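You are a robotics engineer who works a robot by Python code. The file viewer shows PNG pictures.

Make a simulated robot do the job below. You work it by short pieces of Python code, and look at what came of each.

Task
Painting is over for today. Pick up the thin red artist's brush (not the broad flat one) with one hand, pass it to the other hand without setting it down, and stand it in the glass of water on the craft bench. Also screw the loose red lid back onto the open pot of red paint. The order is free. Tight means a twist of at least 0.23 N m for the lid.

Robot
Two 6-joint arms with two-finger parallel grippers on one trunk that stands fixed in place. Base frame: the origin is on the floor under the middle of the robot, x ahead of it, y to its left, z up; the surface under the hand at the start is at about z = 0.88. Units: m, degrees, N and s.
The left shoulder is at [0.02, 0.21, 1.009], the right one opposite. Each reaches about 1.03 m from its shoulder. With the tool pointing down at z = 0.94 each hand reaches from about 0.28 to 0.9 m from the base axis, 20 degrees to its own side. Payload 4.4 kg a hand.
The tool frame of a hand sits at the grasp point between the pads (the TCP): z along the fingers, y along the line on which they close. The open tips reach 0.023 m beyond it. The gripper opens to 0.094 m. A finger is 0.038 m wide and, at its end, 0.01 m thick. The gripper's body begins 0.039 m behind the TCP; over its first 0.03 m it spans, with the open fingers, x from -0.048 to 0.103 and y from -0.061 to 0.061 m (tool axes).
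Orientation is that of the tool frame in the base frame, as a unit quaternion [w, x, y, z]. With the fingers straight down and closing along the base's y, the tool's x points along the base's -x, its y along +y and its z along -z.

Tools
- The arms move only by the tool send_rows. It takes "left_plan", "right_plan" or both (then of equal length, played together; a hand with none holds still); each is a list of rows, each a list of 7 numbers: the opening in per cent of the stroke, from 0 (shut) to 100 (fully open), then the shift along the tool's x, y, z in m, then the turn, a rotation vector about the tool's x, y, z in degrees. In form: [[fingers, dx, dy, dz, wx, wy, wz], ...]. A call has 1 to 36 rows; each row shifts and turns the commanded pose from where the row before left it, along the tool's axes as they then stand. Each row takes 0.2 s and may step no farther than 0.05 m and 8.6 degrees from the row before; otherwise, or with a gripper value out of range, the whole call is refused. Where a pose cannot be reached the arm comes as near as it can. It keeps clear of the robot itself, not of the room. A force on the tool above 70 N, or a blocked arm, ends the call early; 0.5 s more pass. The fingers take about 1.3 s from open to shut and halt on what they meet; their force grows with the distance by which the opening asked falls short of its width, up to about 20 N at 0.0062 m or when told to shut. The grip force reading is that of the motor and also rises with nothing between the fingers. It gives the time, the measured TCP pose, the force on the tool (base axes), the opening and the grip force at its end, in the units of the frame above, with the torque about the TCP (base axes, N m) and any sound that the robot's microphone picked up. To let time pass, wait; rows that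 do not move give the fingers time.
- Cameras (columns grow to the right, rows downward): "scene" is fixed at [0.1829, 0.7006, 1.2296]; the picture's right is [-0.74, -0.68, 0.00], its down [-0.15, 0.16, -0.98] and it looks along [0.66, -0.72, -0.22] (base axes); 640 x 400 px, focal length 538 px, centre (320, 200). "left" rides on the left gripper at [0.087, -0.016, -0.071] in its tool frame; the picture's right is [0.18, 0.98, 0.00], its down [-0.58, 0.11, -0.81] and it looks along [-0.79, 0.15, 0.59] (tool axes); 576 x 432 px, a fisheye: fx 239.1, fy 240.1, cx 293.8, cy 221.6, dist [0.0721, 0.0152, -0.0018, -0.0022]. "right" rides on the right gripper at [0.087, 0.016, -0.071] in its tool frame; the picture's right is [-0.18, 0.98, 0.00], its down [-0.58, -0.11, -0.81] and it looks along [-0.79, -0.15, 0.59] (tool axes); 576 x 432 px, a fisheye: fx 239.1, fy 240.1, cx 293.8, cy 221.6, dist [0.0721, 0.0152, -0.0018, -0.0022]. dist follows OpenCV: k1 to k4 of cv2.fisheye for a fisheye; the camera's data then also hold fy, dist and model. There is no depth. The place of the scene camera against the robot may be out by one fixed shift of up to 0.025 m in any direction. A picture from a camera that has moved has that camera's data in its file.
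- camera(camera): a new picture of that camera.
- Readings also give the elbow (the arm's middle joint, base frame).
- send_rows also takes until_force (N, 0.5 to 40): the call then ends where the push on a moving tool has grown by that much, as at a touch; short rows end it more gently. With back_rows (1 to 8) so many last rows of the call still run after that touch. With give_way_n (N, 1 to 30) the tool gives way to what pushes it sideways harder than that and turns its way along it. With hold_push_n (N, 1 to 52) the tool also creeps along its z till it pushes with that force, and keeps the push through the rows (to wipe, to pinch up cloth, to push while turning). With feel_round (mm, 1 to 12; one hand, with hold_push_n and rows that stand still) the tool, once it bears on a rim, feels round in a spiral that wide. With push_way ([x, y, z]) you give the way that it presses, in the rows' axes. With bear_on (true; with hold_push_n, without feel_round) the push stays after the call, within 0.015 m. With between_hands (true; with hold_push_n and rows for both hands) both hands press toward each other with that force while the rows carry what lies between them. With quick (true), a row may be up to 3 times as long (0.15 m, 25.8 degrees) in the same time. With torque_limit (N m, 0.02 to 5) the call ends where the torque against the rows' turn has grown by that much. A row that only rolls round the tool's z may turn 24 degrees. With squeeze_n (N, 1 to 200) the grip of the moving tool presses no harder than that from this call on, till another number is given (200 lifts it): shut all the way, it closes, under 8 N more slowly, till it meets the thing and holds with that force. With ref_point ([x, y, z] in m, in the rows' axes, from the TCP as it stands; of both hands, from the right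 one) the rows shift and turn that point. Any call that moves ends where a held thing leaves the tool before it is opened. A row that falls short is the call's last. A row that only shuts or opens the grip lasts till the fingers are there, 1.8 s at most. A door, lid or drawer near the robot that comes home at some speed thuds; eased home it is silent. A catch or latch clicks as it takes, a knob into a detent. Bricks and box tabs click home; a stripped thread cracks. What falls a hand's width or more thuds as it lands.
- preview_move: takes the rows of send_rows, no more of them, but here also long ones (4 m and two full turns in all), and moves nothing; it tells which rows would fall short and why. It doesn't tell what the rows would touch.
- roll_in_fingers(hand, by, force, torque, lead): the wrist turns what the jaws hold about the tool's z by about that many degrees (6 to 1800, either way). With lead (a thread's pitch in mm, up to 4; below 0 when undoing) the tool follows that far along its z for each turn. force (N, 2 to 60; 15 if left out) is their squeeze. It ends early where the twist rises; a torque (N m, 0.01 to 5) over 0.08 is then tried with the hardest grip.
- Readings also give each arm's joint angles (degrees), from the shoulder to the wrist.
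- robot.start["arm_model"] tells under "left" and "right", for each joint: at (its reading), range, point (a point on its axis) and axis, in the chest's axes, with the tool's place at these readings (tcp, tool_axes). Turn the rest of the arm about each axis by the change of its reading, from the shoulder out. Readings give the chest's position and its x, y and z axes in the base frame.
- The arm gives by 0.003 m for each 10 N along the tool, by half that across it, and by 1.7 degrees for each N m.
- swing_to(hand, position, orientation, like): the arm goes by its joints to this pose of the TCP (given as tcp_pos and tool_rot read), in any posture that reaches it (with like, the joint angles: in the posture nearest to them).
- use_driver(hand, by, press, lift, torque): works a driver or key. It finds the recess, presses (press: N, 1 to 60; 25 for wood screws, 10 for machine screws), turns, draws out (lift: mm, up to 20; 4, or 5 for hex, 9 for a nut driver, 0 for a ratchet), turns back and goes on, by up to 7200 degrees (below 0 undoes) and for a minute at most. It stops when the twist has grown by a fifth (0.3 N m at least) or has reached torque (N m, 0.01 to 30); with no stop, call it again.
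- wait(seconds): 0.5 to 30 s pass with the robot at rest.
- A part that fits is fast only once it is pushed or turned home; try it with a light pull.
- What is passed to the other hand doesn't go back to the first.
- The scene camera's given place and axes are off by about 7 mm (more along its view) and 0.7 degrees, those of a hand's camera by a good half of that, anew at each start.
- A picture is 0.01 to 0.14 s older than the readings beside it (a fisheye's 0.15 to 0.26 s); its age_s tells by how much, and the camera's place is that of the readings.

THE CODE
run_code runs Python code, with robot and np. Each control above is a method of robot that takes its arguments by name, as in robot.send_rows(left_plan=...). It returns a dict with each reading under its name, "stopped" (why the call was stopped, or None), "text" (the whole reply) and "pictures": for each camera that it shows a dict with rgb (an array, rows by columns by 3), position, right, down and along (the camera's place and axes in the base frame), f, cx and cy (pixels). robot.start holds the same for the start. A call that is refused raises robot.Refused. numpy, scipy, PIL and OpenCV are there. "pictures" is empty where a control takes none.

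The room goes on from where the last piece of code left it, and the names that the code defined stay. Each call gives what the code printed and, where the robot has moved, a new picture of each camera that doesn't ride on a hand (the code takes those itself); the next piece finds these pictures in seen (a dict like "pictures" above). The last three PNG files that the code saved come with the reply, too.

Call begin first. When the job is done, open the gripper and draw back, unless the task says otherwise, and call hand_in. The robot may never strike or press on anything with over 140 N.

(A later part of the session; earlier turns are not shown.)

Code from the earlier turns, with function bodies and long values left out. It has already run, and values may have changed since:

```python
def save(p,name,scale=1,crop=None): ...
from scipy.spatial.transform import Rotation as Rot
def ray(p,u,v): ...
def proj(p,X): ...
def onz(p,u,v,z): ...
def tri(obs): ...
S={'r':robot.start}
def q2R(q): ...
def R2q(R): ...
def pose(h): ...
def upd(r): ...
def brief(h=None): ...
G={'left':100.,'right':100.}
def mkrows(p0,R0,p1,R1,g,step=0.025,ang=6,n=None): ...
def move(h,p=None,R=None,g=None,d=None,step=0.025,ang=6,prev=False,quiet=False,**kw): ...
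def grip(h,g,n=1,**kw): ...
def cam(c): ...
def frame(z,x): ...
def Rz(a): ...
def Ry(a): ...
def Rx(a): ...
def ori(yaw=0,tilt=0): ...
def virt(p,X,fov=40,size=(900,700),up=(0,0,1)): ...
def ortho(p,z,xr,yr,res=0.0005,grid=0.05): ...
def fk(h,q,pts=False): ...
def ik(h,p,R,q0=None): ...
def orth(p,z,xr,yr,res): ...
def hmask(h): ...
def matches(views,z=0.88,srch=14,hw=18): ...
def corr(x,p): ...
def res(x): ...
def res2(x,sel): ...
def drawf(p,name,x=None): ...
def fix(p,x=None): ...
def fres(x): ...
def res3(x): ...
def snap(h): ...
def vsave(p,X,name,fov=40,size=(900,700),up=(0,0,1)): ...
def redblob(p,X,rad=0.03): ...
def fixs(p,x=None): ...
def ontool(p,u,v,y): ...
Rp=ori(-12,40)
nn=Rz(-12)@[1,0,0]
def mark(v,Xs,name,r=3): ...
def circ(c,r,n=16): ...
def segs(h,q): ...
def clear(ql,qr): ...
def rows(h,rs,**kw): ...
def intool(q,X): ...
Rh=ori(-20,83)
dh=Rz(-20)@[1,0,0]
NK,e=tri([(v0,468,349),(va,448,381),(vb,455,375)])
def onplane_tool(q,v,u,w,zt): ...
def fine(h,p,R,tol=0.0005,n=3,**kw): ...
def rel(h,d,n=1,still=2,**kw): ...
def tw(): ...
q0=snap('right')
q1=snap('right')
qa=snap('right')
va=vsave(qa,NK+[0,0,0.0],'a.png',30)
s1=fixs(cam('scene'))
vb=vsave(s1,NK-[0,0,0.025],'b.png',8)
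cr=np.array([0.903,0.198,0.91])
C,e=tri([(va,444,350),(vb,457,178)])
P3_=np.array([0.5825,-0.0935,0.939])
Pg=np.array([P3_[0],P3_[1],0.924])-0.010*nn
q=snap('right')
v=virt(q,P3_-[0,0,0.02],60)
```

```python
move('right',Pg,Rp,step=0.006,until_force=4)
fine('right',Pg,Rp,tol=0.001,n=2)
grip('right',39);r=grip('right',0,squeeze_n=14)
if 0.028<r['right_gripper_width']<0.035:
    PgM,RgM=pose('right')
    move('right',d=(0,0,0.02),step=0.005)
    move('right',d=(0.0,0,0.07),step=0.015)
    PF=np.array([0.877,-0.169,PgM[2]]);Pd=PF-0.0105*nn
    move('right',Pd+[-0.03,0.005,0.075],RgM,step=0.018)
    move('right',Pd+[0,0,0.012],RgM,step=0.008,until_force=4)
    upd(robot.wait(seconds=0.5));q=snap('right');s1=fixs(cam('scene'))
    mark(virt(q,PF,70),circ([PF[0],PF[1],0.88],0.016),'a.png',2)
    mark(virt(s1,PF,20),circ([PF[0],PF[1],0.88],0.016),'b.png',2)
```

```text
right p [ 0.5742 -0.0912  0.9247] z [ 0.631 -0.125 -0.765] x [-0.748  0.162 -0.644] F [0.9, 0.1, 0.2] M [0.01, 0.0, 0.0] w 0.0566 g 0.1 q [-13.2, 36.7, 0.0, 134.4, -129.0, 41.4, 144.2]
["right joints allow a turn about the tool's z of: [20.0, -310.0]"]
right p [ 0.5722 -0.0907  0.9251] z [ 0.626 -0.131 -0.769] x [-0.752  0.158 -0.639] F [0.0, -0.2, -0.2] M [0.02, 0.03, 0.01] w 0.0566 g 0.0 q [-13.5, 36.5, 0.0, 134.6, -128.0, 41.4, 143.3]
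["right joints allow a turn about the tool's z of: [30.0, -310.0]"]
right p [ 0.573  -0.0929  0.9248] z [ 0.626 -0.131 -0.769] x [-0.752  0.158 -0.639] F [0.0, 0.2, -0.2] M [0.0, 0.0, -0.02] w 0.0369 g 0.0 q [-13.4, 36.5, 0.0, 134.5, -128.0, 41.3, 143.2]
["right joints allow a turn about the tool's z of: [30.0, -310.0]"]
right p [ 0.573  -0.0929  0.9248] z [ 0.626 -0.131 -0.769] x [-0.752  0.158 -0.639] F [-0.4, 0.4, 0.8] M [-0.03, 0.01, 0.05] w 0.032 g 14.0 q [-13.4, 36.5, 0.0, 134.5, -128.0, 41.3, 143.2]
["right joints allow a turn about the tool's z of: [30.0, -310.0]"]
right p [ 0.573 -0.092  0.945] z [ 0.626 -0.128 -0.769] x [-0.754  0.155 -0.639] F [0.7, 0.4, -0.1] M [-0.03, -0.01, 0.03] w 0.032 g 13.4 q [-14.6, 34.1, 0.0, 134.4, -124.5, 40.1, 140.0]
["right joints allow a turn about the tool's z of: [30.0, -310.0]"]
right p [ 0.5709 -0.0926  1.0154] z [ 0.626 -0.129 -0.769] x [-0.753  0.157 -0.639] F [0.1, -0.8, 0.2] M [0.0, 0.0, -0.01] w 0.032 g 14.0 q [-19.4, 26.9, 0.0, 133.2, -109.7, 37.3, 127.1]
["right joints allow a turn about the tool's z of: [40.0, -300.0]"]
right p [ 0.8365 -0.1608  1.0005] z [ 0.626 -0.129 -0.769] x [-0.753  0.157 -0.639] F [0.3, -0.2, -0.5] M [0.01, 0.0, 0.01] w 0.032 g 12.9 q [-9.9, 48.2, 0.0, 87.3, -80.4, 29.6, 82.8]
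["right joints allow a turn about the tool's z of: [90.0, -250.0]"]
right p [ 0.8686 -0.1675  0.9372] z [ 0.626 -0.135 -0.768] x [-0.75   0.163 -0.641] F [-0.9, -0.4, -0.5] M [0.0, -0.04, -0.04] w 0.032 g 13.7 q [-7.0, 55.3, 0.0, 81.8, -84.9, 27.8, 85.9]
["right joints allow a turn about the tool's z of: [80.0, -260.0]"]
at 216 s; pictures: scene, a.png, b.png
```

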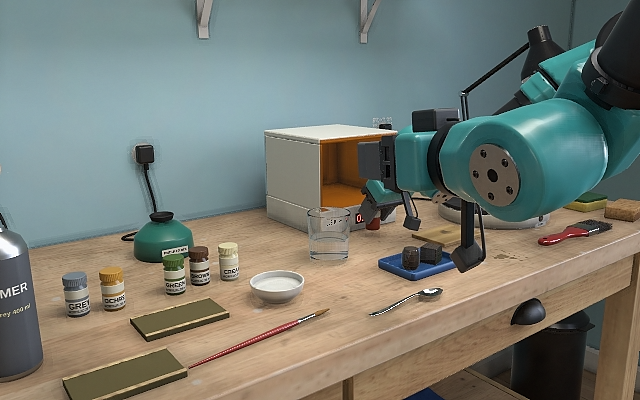

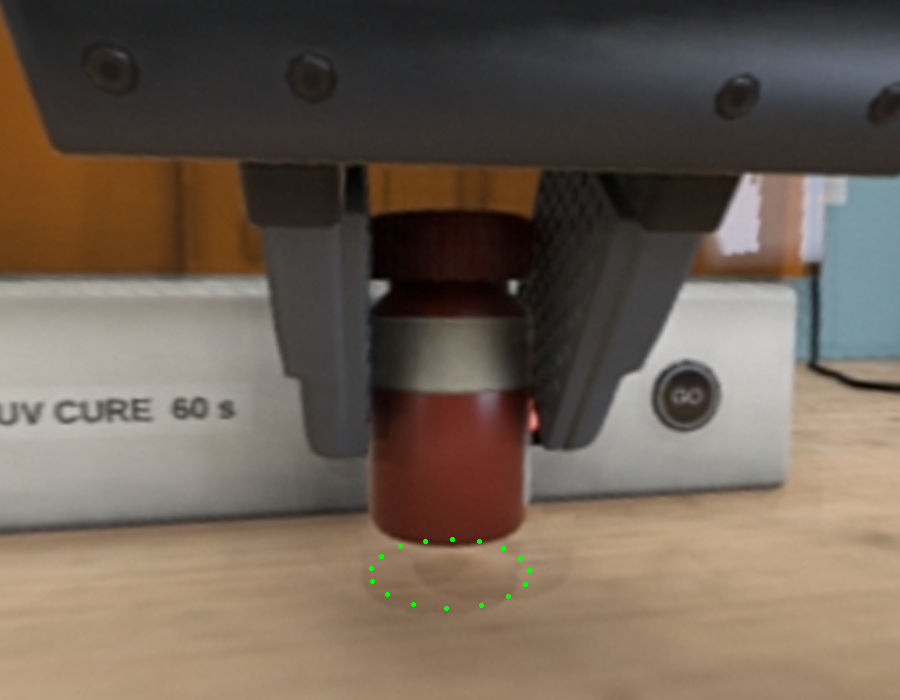

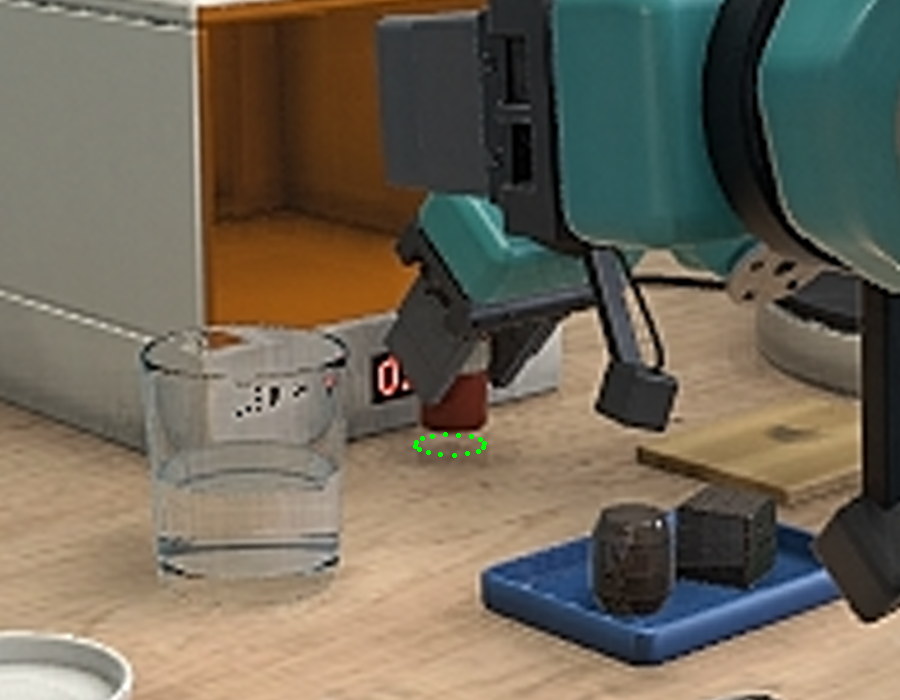

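```python
rel('right',(-0.001,0,-0.007),3,still=0,until_force=2.5)
r=rel('right',(0,0,-0.010),14,still=0,until_force=2.5)
if r['stopped']:
    grip('right',39);grip('right',60)
    p,R=pose('right');move('right',p-0.10*R[:,2],step=0.012)
upd(robot.wait(seconds=0.5));q=snap('right');s1=fixs(cam('scene'))
mark(virt(q,PF,60),circ([PF[0],PF[1],0.88],0.016),'a.png',2)
```

```text
right p [ 0.8671 -0.1683  0.9306] z [ 0.624 -0.135 -0.77 ] x [-0.753  0.163 -0.638] F [0.3, -0.2, -0.2] M [0.01, 0.05, 0.01] w 0.032 g 13.1 q [-6.6, 55.6, 0.0, 82.1, -86.4, 27.5, 87.3]
["right joints allow a turn about the tool's z of: [80.0, -260.0]"]
right p [ 0.8663 -0.1683  0.9248] z [ 0.625 -0.135 -0.769] x [-0.751  0.163 -0.639] F [0.8, -1.0, 0.6] M [-0.05, -0.01, -0.01] w 0.032 g 13.6 q [-6.4, 55.9, 0.0, 82.2, -87.4, 27.3, 88.2]
STOPPED stopped in row 10 (right hand): the force on the tool changed by as much as was asked; the commanded pose now lies on the row's line, as far along as the tool got
["right joints allow a turn about the tool's z of: [80.0, -260.0]", "stopped in row 10 (right hand): the force on the tool changed by as much as was asked; the commanded pose now lies on the row's line, as far along as the tool got"]
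right p [ 0.8663 -0.1683  0.9247] z [ 0.625 -0.135 -0.769] x [-0.751  0.163 -0.639] F [-0.5, -1.2, 0.7] M [-0.02, 0.01, 0.02] w 0.0364 g 0.2 q [-6.4, 55.9, 0.0, 82.2, -87.4, 27.3, 88.2]
["right joints allow a turn about the tool's z of: [80.0, -260.0]"]
right p [ 0.8663 -0.1682  0.9247] z [ 0.625 -0.135 -0.769] x [-0.751  0.163 -0.639] F [-0.2, -1.0, -0.1] M [-0.01, 0.0, -0.02] w 0.0571 g 0.0 q [-6.4, 55.9, 0.0, 82.2, -87.4, 27.3, 88.2]
["right joints allow a turn about the tool's z of: [80.0, -260.0]"]
right p [ 0.8047 -0.1552  1.0017] z [ 0.625 -0.135 -0.769] x [-0.751  0.163 -0.639] F [0.0, -0.2, 0.1] M [0.01, 0.01, 0.01] w 0.0571 g 0.1 q [-10.2, 44.8, 0.0, 94.7, -87.3, 29.8, 91.4]
["right joints allow a turn about the tool's z of: [80.0, -260.0]"]
at 223 s; pictures: scene, a.png
```

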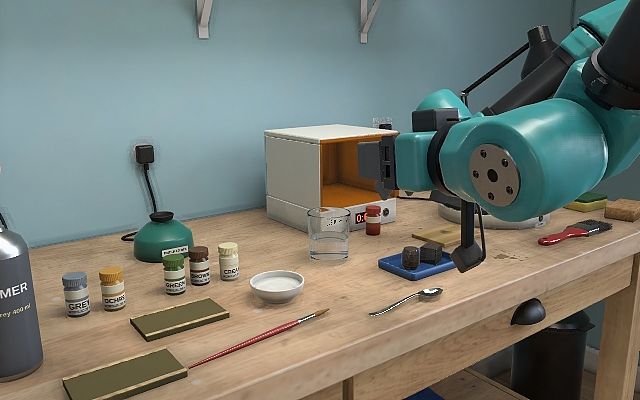

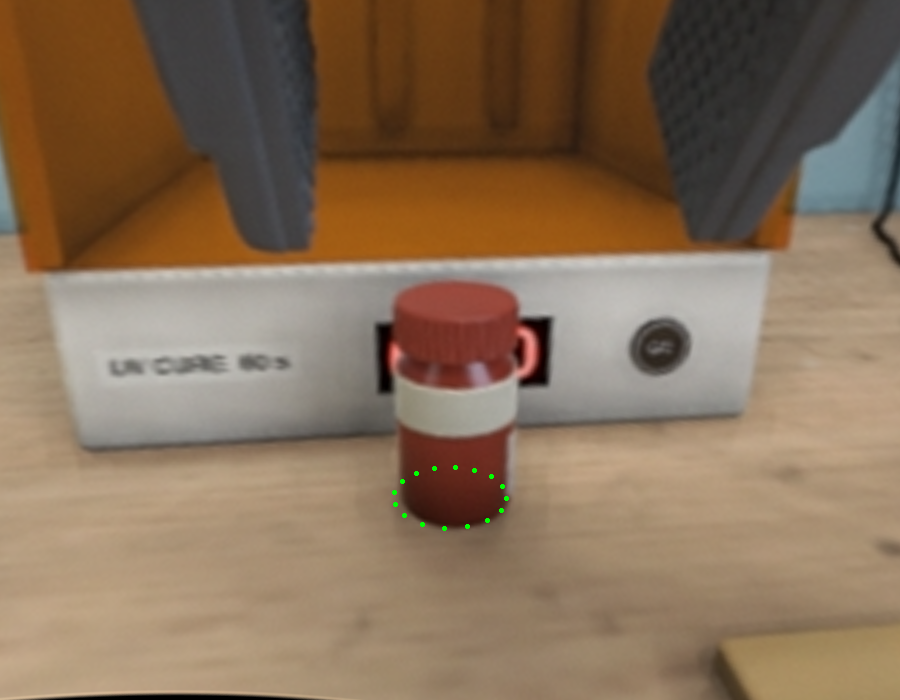

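```python
move('right',(0.66,-0.19,1.12),ori(0,15),step=0.025,g=60)
Pw=np.array([0.56,0.28,1.14]);qq,e=ik('left',Pw,ori(0,0),[-8,22,0,91,-20,71,16]);print(qq,e)
r=upd(robot.swing_to(hand='left',position=[float(x) for x in Pw],orientation=R2q(ori(0,0)),like=[float(x) for x in qq]));brief()
for yaw,tilt in [(45,50),(60,45),(70,60),(30,45),(90,50)]:
    Rr_=ori(yaw,tilt);d=Rr_[:,2];Pr_=np.array([0.60,-0.02,1.14])
    qr,e=ik('right',Pr_,Rr_,[-20,30,0,100,-10,60,0]);print('R',yaw,tilt,qr,e)
    z0=np.array([0,0,-1.]);z0-=d*(d@z0);z0/=np.linalg.norm(z0)
    for roll in (-60,-30,0,30,60):
        z=Rot.from_rotvec(d*np.radians(roll)).apply(z0);Rl_=frame(z,d);Pl_=Pr_+0.105*d-0.018*z
        ql,e=ik('left',Pl_,Rl_,[-20,30,0,90,-20,70,-90])
        print('   L',roll,z.round(2),ql,e,clear(ql,qr))
```

```text
right p [ 0.6607 -0.1878  1.1195] z [ 0.258  0.001 -0.966] x [-0.966 -0.006 -0.258] F [-0.2, -0.7, 0.9] M [0.0, -0.04, 0.01] w 0.0571 g 0.1 q [-16.9, 27.3, 0.0, 96.0, -30.1, 51.3, 31.9]
["right joints allow a turn about the tool's z of: [140.0, -200.0]"]
[-11.3  17.6   0.  101.2 -21.5  66.8  20.8] 0.0
left p [0.5598 0.2803 1.14  ] z [ 0.     0.004 -1.   ] x [-1.     0.002  0.   ] F [-0.4, 1.1, 0.2] M [-0.02, 0.0, -0.03] w 0.0562 g 0.0 q [-11.2, 17.6, 0.0, 101.2, -21.7, 66.8, 20.8]
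right p [ 0.661  -0.1881  1.1193] z [ 0.258  0.001 -0.966] x [-0.966 -0.004 -0.258] F [0.0, -0.3, -0.3] M [0.02, -0.02, -0.03] w 0.0571 g 0.0 q [-16.9, 27.4, 0.0, 96.0, -30.1, 51.4, 32.0]
R 45 50 [-27.4  21.4   0.  111.    2.2   9.7 -25.9] 0.0
   L -60 [ 0.39 -0.84 -0.38] [  -8.3   32.4    0.    95.1   69.4   39.5 -159.8] 0.0 (np.float64(0.247), 3, 3)
   L -30 [-0.04 -0.75 -0.66] [ -13.4   37.9    0.    80.1   32.4   61.5 -125.6] 0.0 (np.float64(0.247), 3, 3)
   L 0 [-0.45 -0.45 -0.77] [ -17.1   49.3    0.    59.8   17.    94.4 -115.1] 0.0 (np.float64(0.245), 2, 3)
   L 30 [-0.75 -0.04 -0.66] [ -21.1   57.7    0.    50.4    4.7  115.  -115.9] 0.1488 (np.float64(0.182), 2, 3)
   L 60 [-0.84  0.39 -0.38] [ -25.7   58.2    0.    61.7  -15.7  115.  -126.8] 0.4666 (np.float64(0.12), 2, 3)
R 60 45 [-24.6  23.6   0.  101.5  19.   28.4 -54. ] 0.0
   L -60 [ 0.57 -0.74 -0.35] [  -7.    28.9    0.   104.7   91.3   29.9 -172. ] 0.0069 (np.float64(0.247), 3, 3)
   L -30 [ 0.13 -0.78 -0.61] [ -12.3   32.9    0.    90.8   40.3   48.5 -121.8] 0.0 (np.float64(0.246), 3, 3)
   L 0 [-0.35 -0.61 -0.71] [ -14.5   43.3    0.    71.6   24.5   82.4 -108.6] 0.0 (np.float64(0.246), 3, 3)
   L 30 [-0.74 -0.28 -0.61] [ -17.2   56.2    0.    52.    17.4  115.  -105.1] 0.0311 (np.float64(0.221), 2, 3)
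   L 60 [-0.93  0.13 -0.35] [ -21.3   56.1    0.    61.4    3.6  115.  -113.1] 0.4257 (np.float64(0.171), 2, 3)
R 70 60 [-17.2  25.2   0.   97.9  51.8  37.5 -93.4] 0.0
   L -60 [ 0.73 -0.53 -0.43] [-19.7  22.8   0.  123.5 -14.  -20.6 -66.8] 0.0 (np.float64(0.246), 3, 3)
   L -30 [ 0.32 -0.58 -0.75] [ -18.    26.1    0.    99.5   18.9   32.2 -101.4] 0.0 (np.float64(0.246), 3, 3)
   L 0 [-0.17 -0.47 -0.87] [-17.9  36.3   0.   79.7  11.6  71.3 -94.8] 0.0 (np.float64(0.246), 3, 3)
   L 30 [-0.62 -0.24 -0.75] [-18.4  50.4   0.   57.8   9.8 108.8 -92.8] 0.0 (np.float64(0.246), 3, 3)
   L 60 [-0.9   0.06 -0.43] [-20.1  53.    0.   61.9   4.6 115.  -95.5] 0.3566 (np.float64(0.219), 2, 3)
R 30 45 [-23.8  20.3   0.  122.3 -88.9   9.5  72.5] 0.0
   L -60 [ 0.13 -0.93 -0.35] [  -8.3   38.8    0.    85.2   60.6   56.1 -152.6] 0.0 (np.float64(0.246), 3, 3)
   L -30 [-0.28 -0.74 -0.61] [ -13.5   45.9    0.    67.9   33.1   79.2 -130.7] 0.0 (np.float64(0.246), 3, 3)
   L 0 [-0.61 -0.35 -0.71] [ -18.5   58.     0.    46.3   17.3  109.9 -123.6] 0.0 (np.float64(0.188), 2, 3)
   L 30 [-0.78  0.13 -0.61] [ -23.9   59.9    0.    51.    -2.2  115.  -130.4] 0.2578 (np.float64(0.126), 2, 3)
   L 60 [-0.74  0.57 -0.35] [ -29.    61.     0.    62.8  -28.6  115.  -144.8] 0.4613 (np.float64(0.057), 2, 3)
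R 90 50 [-18.7  29.4   0.   88.9  34.5  56.5 -89.5] 0.0
   L -60 [ 0.87 -0.32 -0.38] [-26.1  23.6   0.  125.3  24.9 -32.6 -81.5] 0.0 (np.float64(0.246), 3, 3)
   L -30 [ 0.5  -0.56 -0.66] [-19.5  22.3   0.  111.   29.1  13.3 -91.6] 0.0 (np.float64(0.246), 3, 3)
   L 0 [-0.   -0.64 -0.77] [-15.7  29.8   0.   93.6  24.1  53.6 -88.2] 0.0 (np.float64(0.246), 3, 3)
   L 30 [-0.5  -0.56 -0.66] [-14.2  42.1   0.   73.9  24.2  90.7 -86.7] 0.0 (np.float64(0.246), 3, 3)
   L 60 [-0.87 -0.32 -0.38] [-14.6  51.9   0.   62.9  26.1 115.  -85.5] 0.1333 (np.float64(0.242), 3, 3)
at 230 s; pictures: scene
```

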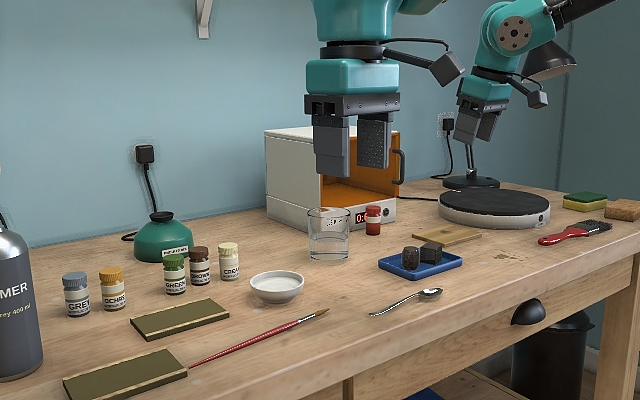

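```python
Bt=np.array([0.6845,0.1835,0.884]);Be=np.array([0.704,0.408,0.882]);bd=(Be-Bt)/np.linalg.norm(Be-Bt)
Bg=Bt+0.09*bd;print(Bg)
G['left']=42
move('left',(Bg[0]-0.02,Bg[1],1.02),ori(20,0),step=0.03,ang=8)
upd(robot.wait(seconds=0.5));qa=snap('left')
move('left',(Bg[0],Bg[1],0.95),ori(85,0),step=0.02,ang=8)
upd(robot.wait(seconds=0.5));qb=snap('left')
ortho(qa,0.884,(0.62,0.78),(0.16,0.44),0.00025,0.02).save('a.png')
ortho(qb,0.884,(0.62,0.78),(0.16,0.44),0.00025,0.02).save('b.png')
```

```text
[0.6923 0.2732 0.8832]
left p [0.6725 0.2719 1.0201] z [-0.002 -0.    -1.   ] x [-0.939 -0.344  0.002] F [-0.3, 0.0, 0.5] M [0.02, 0.0, -0.01] w 0.0395 g 0.1 q [-6.1, 35.9, 0.0, 89.3, -23.2, 59.4, 39.0]
["left joints allow a turn about the tool's z of: [210.0, -130.0]"]
left p [0.6921 0.2756 0.9492] z [-0.003 -0.006 -1.   ] x [-0.089 -0.996  0.006] F [0.0, -0.7, 0.0] M [-0.02, -0.02, 0.04] w 0.0395 g 0.1 q [-3.7, 41.9, 0.0, 88.6, -24.8, 53.7, 104.3]
["left joints allow a turn about the tool's z of: [270.0, -60.0]"]
at 234 s; pictures: scene, a.png, b.png
```

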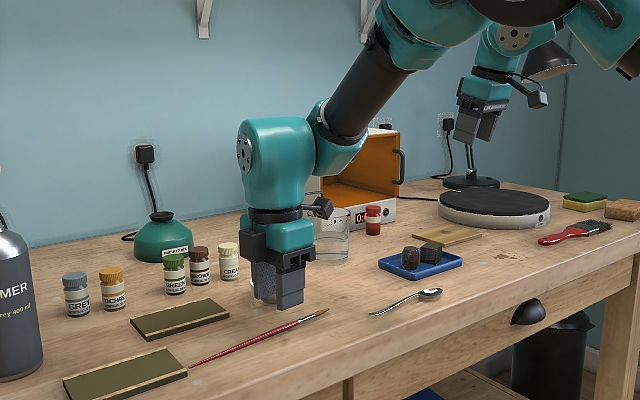

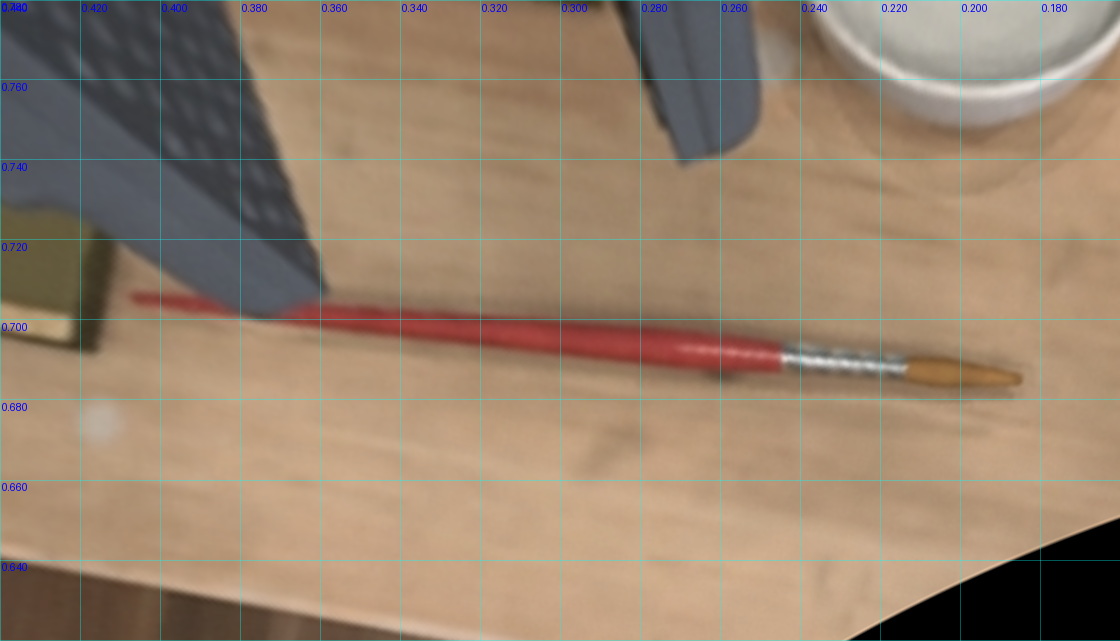

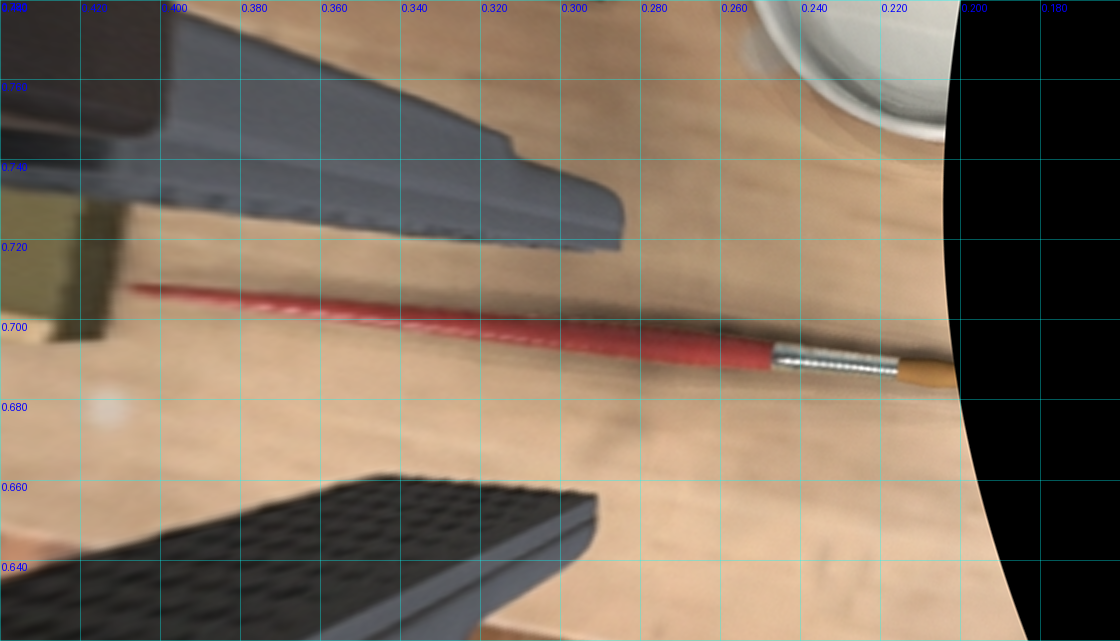

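```python
Bt=np.array([0.685,0.185,0.8845]);Be=np.array([0.706,0.407,0.8845]);bd=(Be-Bt)/np.linalg.norm(Be-Bt)
Bg=Bt+0.09*bd;Rb=ori(84.6,0)
move('left',(Bg[0],Bg[1],0.910),Rb,g=30,step=0.008,until_force=4)
move('left',(Bg[0],Bg[1],0.897),Rb,step=0.001,until_force=2.5)
rel('left',(0,0,0.0007))
upd(robot.wait(seconds=0.5));q=snap('left');vsave(q,Bg+0.01*bd,'a.png',60)
print(intool(q,Bg))
```

```text
left p [0.693  0.2742 0.9103] z [ 0.001  0.001 -1.   ] x [-0.089 -0.996 -0.001] F [0.3, -0.5, 0.2] M [-0.02, 0.0, 0.01] w 0.0282 g 0.1 q [-2.6, 44.4, 0.0, 90.3, -27.0, 49.4, 105.9]
["left joints allow a turn about the tool's z of: [270.0, -60.0]"]
left p [0.6938 0.2729 0.904 ] z [ 0.001  0.001 -1.   ] x [-0.089 -0.996 -0.001] F [-0.1, 0.4, 0.5] M [0.04, 0.01, -0.01] w 0.0281 g 0.0 q [-2.4, 45.0, 0.0, 90.6, -27.3, 48.6, 106.3]
STOPPED stopped in row 10 (left hand): the force on the tool changed by as much as was asked; the commanded pose now lies on the row's line, as far along as the tool got
["left joints allow a turn about the tool's z of: [270.0, -60.0]", "stopped in row 10 (left hand): the force on the tool changed by as much as was asked; the commanded pose now lies on the row's line, as far along as the tool got"]
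left p [0.6939 0.2719 0.9043] z [ 0.001  0.001 -1.   ] x [-0.089 -0.996 -0.001] F [1.3, 0.0, -0.4] M [-0.01, 0.02, 0.02] w 0.0282 g 0.0 q [-2.5, 44.9, 0.0, 90.6, -27.3, 48.6, 106.3]
["left joints allow a turn about the tool's z of: [270.0, -60.0]"]
[-0.0026  0.0007  0.0198]
at 240 s; pictures: scene, a.png
```

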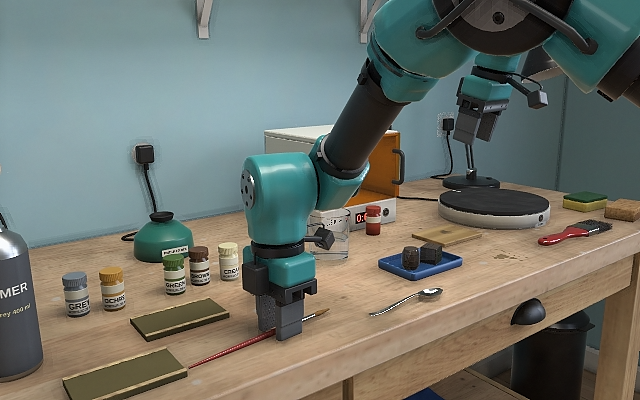

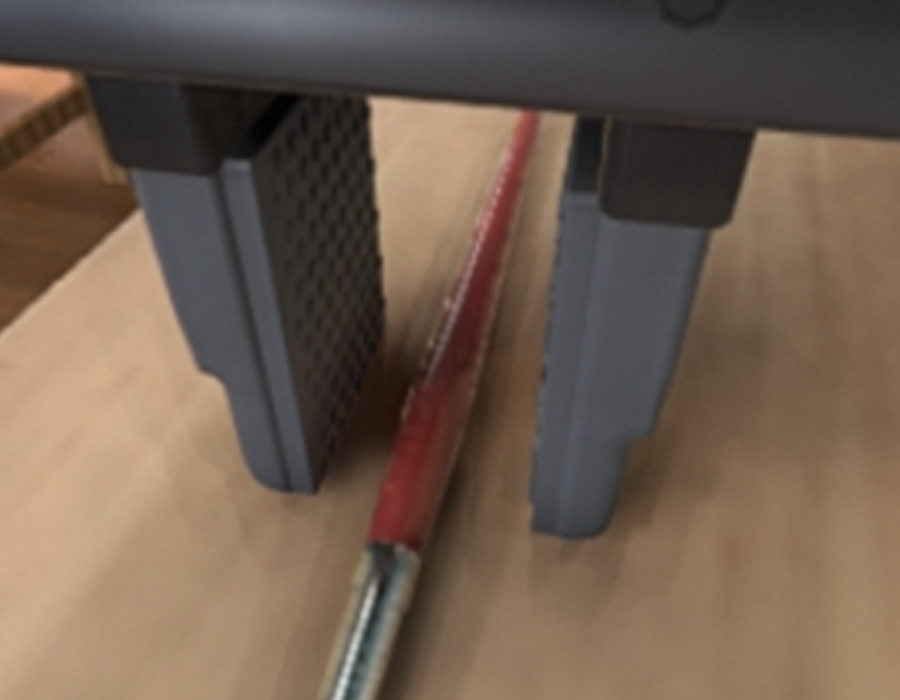

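```python
grip('left',15);grip('left',0,squeeze_n=14)
pB,RB=pose('left')
move('left',d=(0,0,0.03),step=0.006)
upd(robot.wait(seconds=0.5));brief('left');q=snap('left');p,R=pose('left')
vsave(q,p+R@[0.01,0,0.02],'a.png',70)
s1=fixs(cam('scene'));vs_=vsave(s1,p+R@[-0.02,0,0.02],'b.png',24)
```

```text
left p [0.6939 0.2719 0.9042] z [ 0.003  0.003 -1.   ] x [-0.097 -0.995 -0.003] F [-0.7, -0.1, -0.3] M [0.04, -0.01, 0.0] w 0.0144 g 0.1 q [-2.5, 44.9, 0.0, 90.6, -27.3, 48.6, 105.8]
["left joints allow a turn about the tool's z of: [270.0, -60.0]"]
left p [0.6939 0.2719 0.9042] z [ 0.003  0.003 -1.   ] x [-0.097 -0.995 -0.003] F [-0.5, 0.2, -0.4] M [0.01, 0.0, -0.01] w 0.0084 g 15.4 q [-2.5, 44.9, 0.0, 90.6, -27.3, 48.6, 105.8]
["left joints allow a turn about the tool's z of: [270.0, -60.0]"]
left p [0.6931 0.2721 0.9345] z [ 0.006  0.003 -1.   ] x [-0.097 -0.995 -0.003] F [-1.1, -0.3, -0.2] M [-0.01, -0.02, 0.02] w 0.0084 g 14.9 q [-3.3, 42.9, 0.0, 89.4, -26.0, 51.7, 104.7]
["left joints allow a turn about the tool's z of: [270.0, -60.0]"]
left p [0.6931 0.2721 0.9341] z [ 0.003  0.003 -1.   ] x [-0.097 -0.995 -0.003] F [0.8, -0.4, -0.7] M [0.0, -0.03, -0.04] w 0.0084 g 15.0 q [-3.3, 43.0, 0.0, 89.4, -26.0, 51.7, 104.7]
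at 243 s; pictures: scene, a.png, b.png
```

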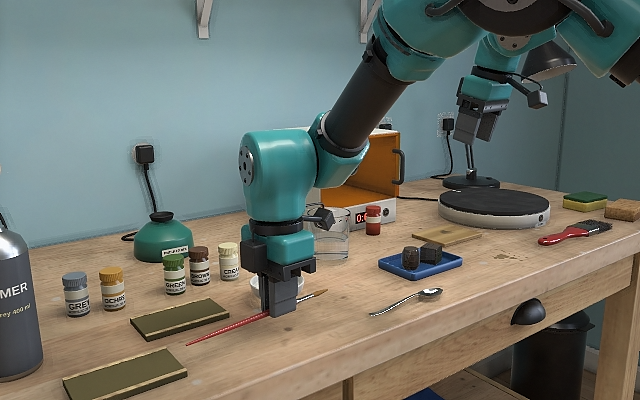

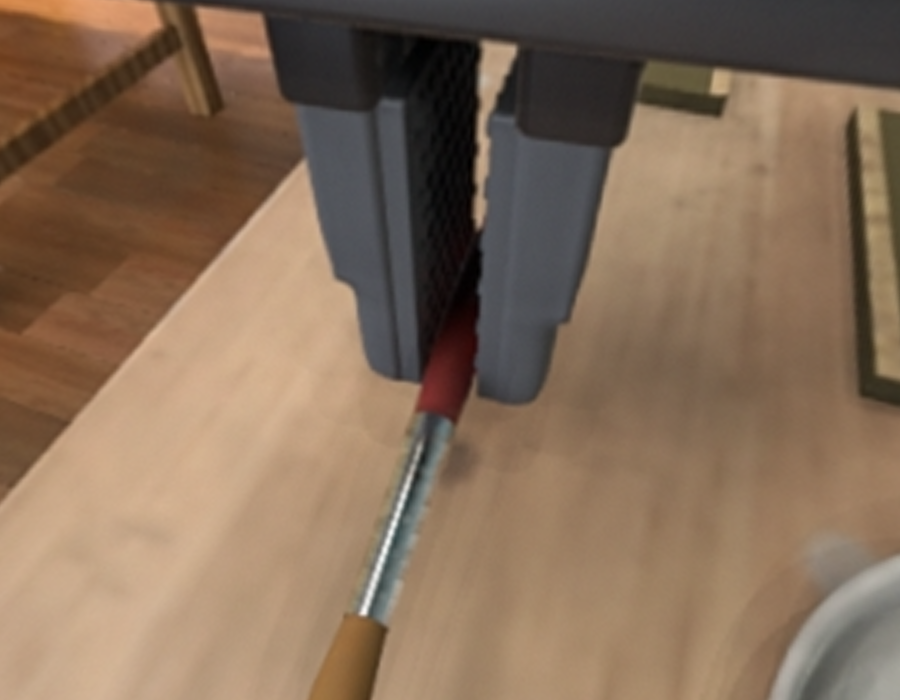

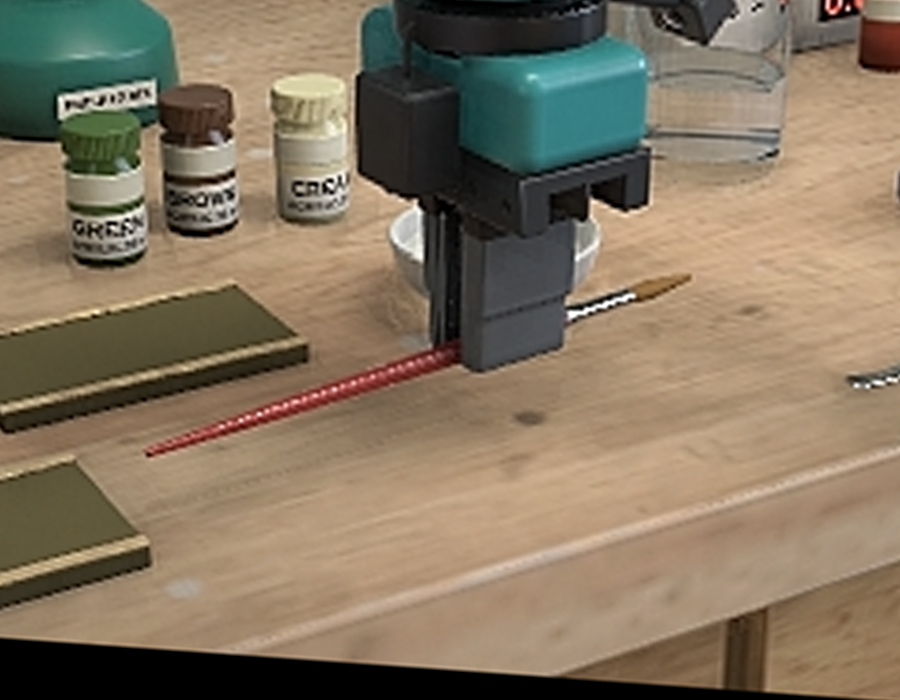

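```python
print(ontool if 0 else '')
def ony(p,R,v,u,w,y=0):
    o,d=ray(v,u,w);o=R.T@(o-p);d=R.T@d;return o+d*(y-o[1])/d[1]
print('end',ony(p,R,vs_,147,455),'tip',ony(p,R,vs_,691,277))
move('left',d=(-0.02,0,0.10),step=0.02)
move('left',(0.60,0.22,1.12),ori(0,0),ang=6)
move('left',(0.60,0.18,1.12),ori(-90,0),ang=6)
Rr_=ori(90,50);d_=Rr_[:,2];Pr_=np.array([0.60,-0.02,1.14])
zl=np.array([0,0,-1.]);zl-=d_*(d_@zl);zl/=np.linalg.norm(zl);Rl_=frame(zl,d_);Pl_=Pr_+0.106*d_-0.0195*zl
move('left',Pl_,Rl_,step=0.02,ang=5)
G['right']=35
move('right',(0.62,-0.20,1.18),ori(60,15),ang=6)
print(ik('right',Pr_-0.115*d_,Rr_))
move('right',Pr_-0.115*d_,Rr_,ang=6,step=0.02)
upd(robot.wait(seconds=0.5));brief();qr_=snap('right');s1=fixs(cam('scene'));ql_=snap('left')
v1=vsave(qr_,Pr_+0.03*d_,'a.png',60,up=(1,0,0));v2=vsave(s1,Pr_+0.03*d_,'b.png',24)
```

```text
end [-0.136   0.      0.0255] tip [0.0881 0.     0.0191]
left p [0.6733 0.2711 1.0356] z [ 0.006  0.003 -1.   ] x [-0.097 -0.995 -0.003] F [-0.2, 0.8, 0.6] M [0.0, -0.03, 0.0] w 0.0084 g 15.3 q [-6.7, 35.1, 0.0, 88.3, -23.1, 60.9, 103.2]
["left joints allow a turn about the tool's z of: [270.0, -70.0]"]
left p [0.5997 0.222  1.1191] z [-0.002 -0.002 -1.   ] x [-1.     0.002  0.002] F [0.3, -0.2, 0.0] M [0.0, 0.02, -0.02] w 0.0084 g 15.2 q [-14.9, 24.5, 0.0, 96.4, -21.0, 66.0, 24.6]
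["left joints allow a turn about the tool's z of: [190.0, -140.0]"]
left p [0.6013 0.181  1.1197] z [-0.004  0.004 -1.   ] x [-0.006  1.     0.004] F [-0.1, -0.4, -2.0] M [0.06, 0.01, 0.02] w 0.0084 g 14.9 q [-18.7, 26.2, 0.0, 95.9, -20.9, 66.3, -61.0]
["left joints allow a turn about the tool's z of: [110.0, -230.0]"]
left p [0.6002 0.0714 1.088 ] z [ 0.004 -0.649 -0.761] x [ 0.     0.761 -0.649] F [0.0, -0.5, 0.0] M [-0.02, 0.0, 0.01] w 0.0084 g 15.2 q [-15.7, 29.6, 0.0, 93.5, 24.5, 53.4, -88.4]
["left joints allow a turn about the tool's z of: [80.0, -260.0]"]
right p [ 0.6185 -0.1999  1.1802] z [ 0.132  0.227 -0.965] x [-0.48  -0.837 -0.263] F [-0.2, -0.1, -0.5] M [-0.04, 0.01, 0.0] w 0.0322 g 0.1 q [-15.6, 22.1, 0.0, 89.4, -9.6, 63.3, -42.0]
["right joints allow a turn about the tool's z of: [210.0, -130.0]"]
(array([-13.5,  23.6,   0. ,  82.8,  31.3,  69.1, -86.7]), 0.0)
right p [ 0.6004 -0.1074  1.2131] z [ 0.006  0.765 -0.645] x [-0.007 -0.645 -0.765] F [0.6, 0.0, 1.2] M [-0.01, 0.0, 0.01] w 0.0322 g 0.0 q [-13.5, 23.6, 0.0, 82.9, 31.2, 68.7, -86.5]
["right joints allow a turn about the tool's z of: [250.0, -80.0]"]
left p [0.6005 0.0717 1.0875] z [ 0.004 -0.649 -0.761] x [ 0.     0.761 -0.649] F [-0.8, 0.5, 0.3] M [-0.03, 0.02, -0.04] w 0.0084 g 15.1 q [-15.7, 29.7, 0.0, 93.5, 24.5, 53.5, -88.4]
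right p [ 0.6008 -0.108   1.2137] z [ 0.005  0.765 -0.644] x [-0.007 -0.644 -0.765] F [1.3, -0.1, -0.2] M [0.0, -0.01, -0.02] w 0.0322 g 0.0 q [-13.5, 23.6, 0.0, 82.8, 31.2, 68.8, -86.3]
at 259 s; pictures: scene, a.png, b.png
```

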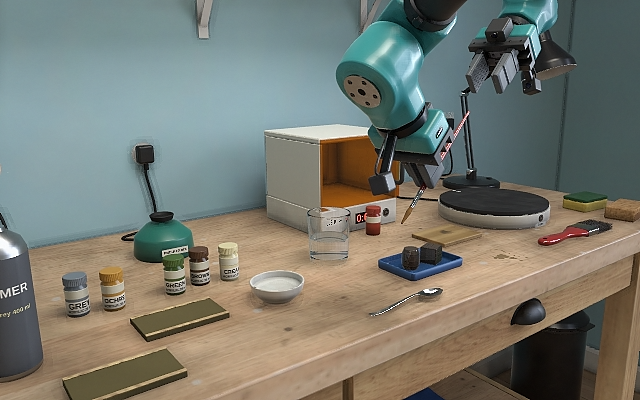

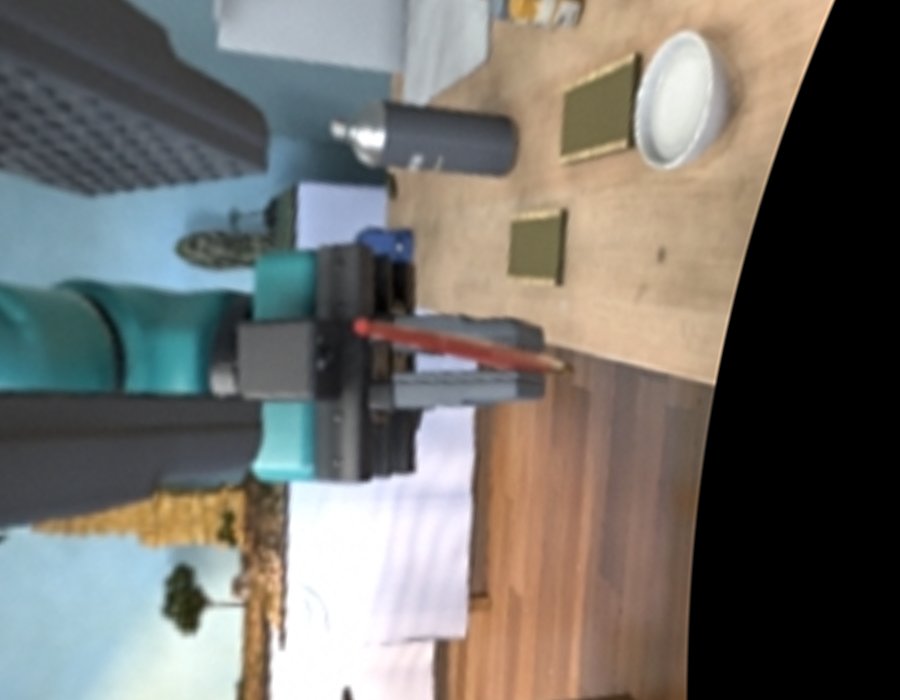

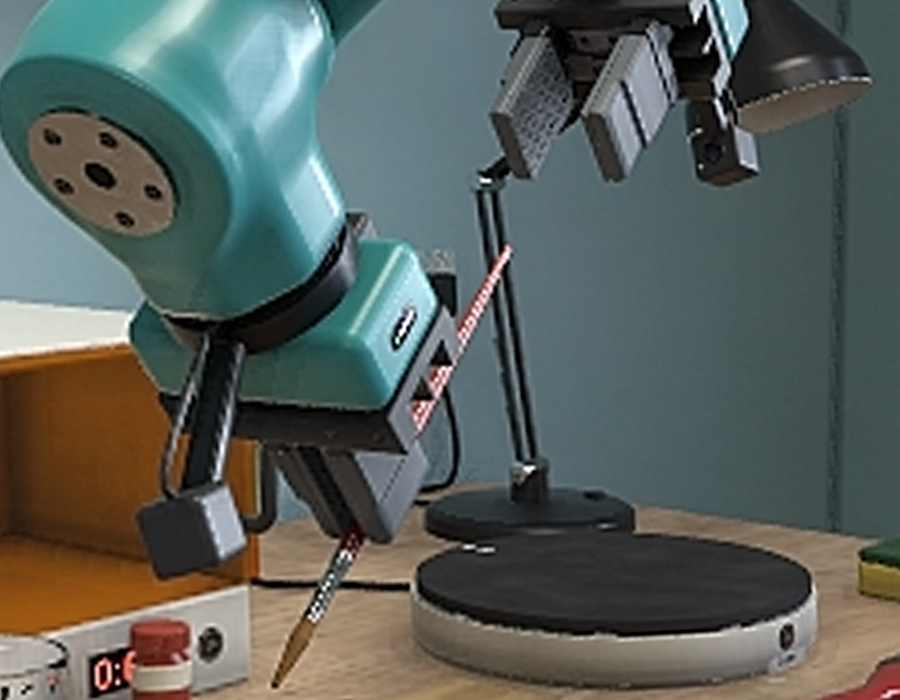

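```python
E,e1=tri([(v1,361,326),(v2,510,246)]);T,e2=tri([(v1,572,370),(v2,275,687)])
pl_,Rl2=pose('left')
print(E,e1,T,e2,np.linalg.norm(T-E),Rl2.T@(E-pl_),Rl2.T@(T-pl_))
Gp=pl_+Rl2@[0,0,0.0205]
db=(Gp-E)/np.linalg.norm(Gp-E);print(db,d_)
Rr2=frame(db,Rr_[:,0]);Pr2=E+0.029*db
move('right',Pr2-0.07*db,Rr2,step=0.012)
move('right',Pr2-0.04*db,Rr2,step=0.008,until_force=3)
upd(robot.wait(seconds=0.5));brief();qr_=snap('right');s1=fixs(cam('scene'))
v1=virt(qr_,Pr2,60,up=(1,0,0));v2=virt(s1,Pr2,16)
p,R=pose('right');ax=[p+R[:,2]*t for t in np.arange(-0.03,0.12,0.01)]
mark(v1,ax,'a.png',2);mark(v2,ax,'b.png',2)
```

```text
[ 0.6008 -0.0486  1.1581] [0.0001, 0.0001] [0.6007 0.1269 1.0172] [0.001, 0.001] 0.22504494628968863 [-0.1374  0.0002  0.0243] [0.0876 0.0001 0.0177]
[-0.0016  0.7786 -0.6275] [ 0.      0.766  -0.6428]
right p [ 0.6    -0.0797  1.1836] z [-0.015  0.777 -0.629] x [ 0.002 -0.629 -0.777] F [-1.3, -0.7, 0.6] M [0.0, -0.01, 0.03] w 0.0322 g 0.2 q [-14.6, 25.8, 0.0, 85.4, 33.5, 65.2, -89.0]
["right joints allow a turn about the tool's z of: [260.0, -80.0]"]
right p [ 0.6022 -0.0576  1.1643] z [ 0.011  0.776 -0.63 ] x [-0.003 -0.63  -0.776] F [-0.4, -1.1, -0.5] M [-0.03, -0.01, 0.0] w 0.0322 g 0.1 q [-16.0, 27.0, 0.0, 87.4, 34.3, 60.6, -89.7]
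["right joints allow a turn about the tool's z of: [260.0, -80.0]"]
left p [0.6003 0.0712 1.0883] z [ 0.004 -0.649 -0.761] x [ 0.     0.761 -0.649] F [-0.9, 0.1, 0.0] M [0.0, 0.01, 0.0] w 0.0084 g 14.7 q [-15.6, 29.7, 0.0, 93.5, 24.5, 53.5, -88.4]
right p [ 0.6023 -0.0577  1.1645] z [ 0.012  0.775 -0.631] x [-0.002 -0.631 -0.775] F [0.0, -0.2, 0.7] M [0.02, 0.01, -0.02] w 0.0322 g 0.0 q [-16.0, 27.0, 0.0, 87.4, 34.3, 60.6, -89.7]
at 262 s; pictures: scene, a.png, b.png
```

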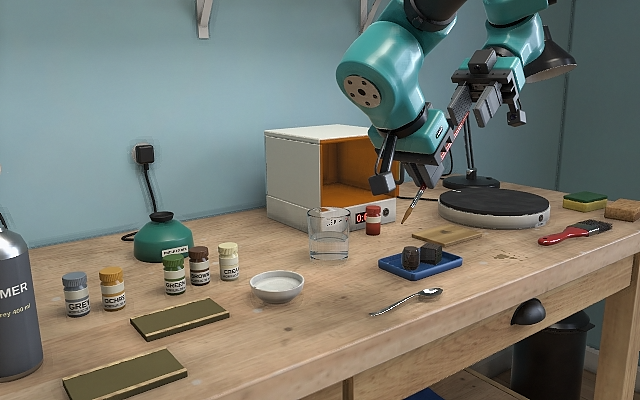

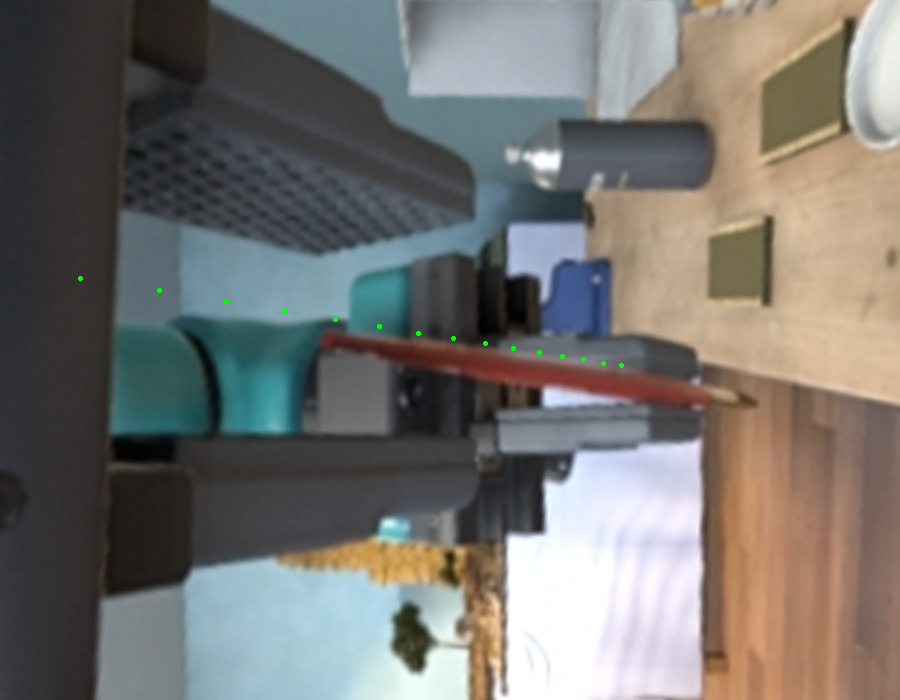

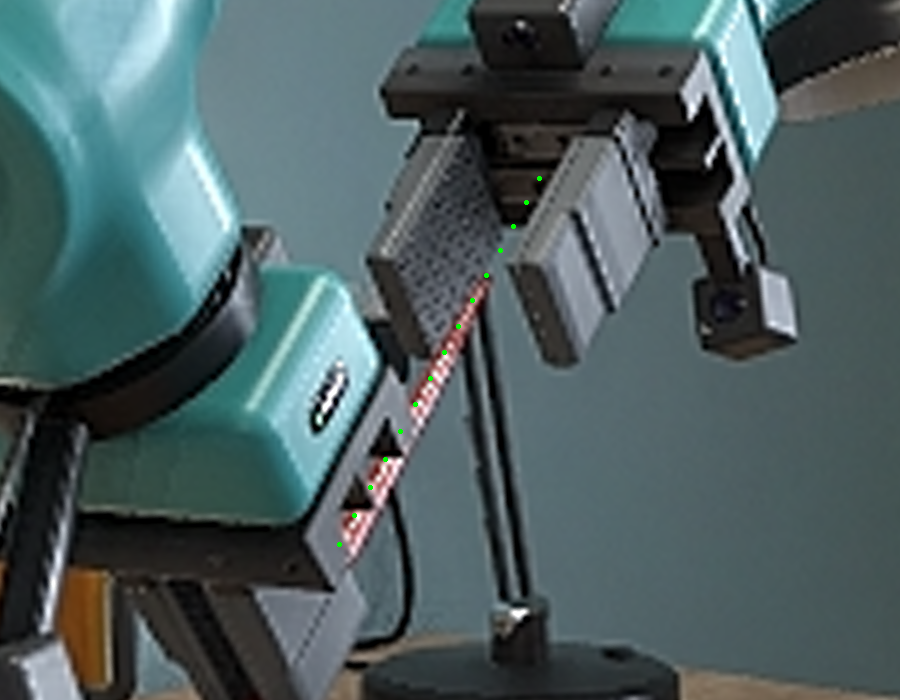

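```python
p,R=pose('right');tgt=Pr2+[-0.0012,0,0]
Rm=Rot.from_matrix(R).as_matrix()
a=R.T@(tgt-p);rv=np.degrees(Rot.from_matrix(R.T@Rr2).as_rotvec())*0.5
rows('right',[[35,*(a/8),*(rv/8)]]*8+[[35,0,0,0,0,0,0]]*2,until_force=3)
upd(robot.wait(seconds=0.5));brief();qr_=snap('right');s1=fixs(cam('scene'))
v1=virt(qr_,Pr2+0.015*db,60,up=(1,0,0));v2=virt(s1,Pr2,16)
p,R=pose('right');ax=[p+R[:,2]*t for t in np.arange(-0.03,0.12,0.01)]
mark(v1,ax,'a.png',2);mark(v2,ax,'b.png',2);print(Pr2,R.T@(E-p))
```

```text
right p [ 0.599  -0.0274  1.14  ] z [ 0.001  0.779 -0.627] x [ 0.001 -0.627 -0.779] F [0.3, 0.8, 0.7] M [0.01, -0.02, 0.0] w 0.0322 g 0.1 q [-17.8, 29.2, 0.0, 89.2, 36.0, 56.9, -91.1]
["right joints allow a turn about the tool's z of: [260.0, -80.0]"]
left p [0.6003 0.0712 1.0883] z [ 0.006 -0.647 -0.762] x [-0.001  0.762 -0.648] F [-0.5, 0.3, -0.1] M [-0.03, -0.01, 0.01] w 0.0084 g 15.4 q [-15.7, 29.7, 0.0, 93.5, 24.5, 53.5, -88.4]
right p [ 0.599  -0.0275  1.1402] z [ 0.001  0.779 -0.627] x [ 0.001 -0.627 -0.779] F [0.4, -0.7, 0.0] M [-0.01, 0.01, -0.01] w 0.0322 g 0.1 q [-17.8, 29.2, 0.0, 89.1, 36.0, 56.9, -91.1]
[ 0.6008 -0.026   1.1399] [-0.0007 -0.0019 -0.0277]
at 265 s; pictures: scene, a.png, b.png
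```

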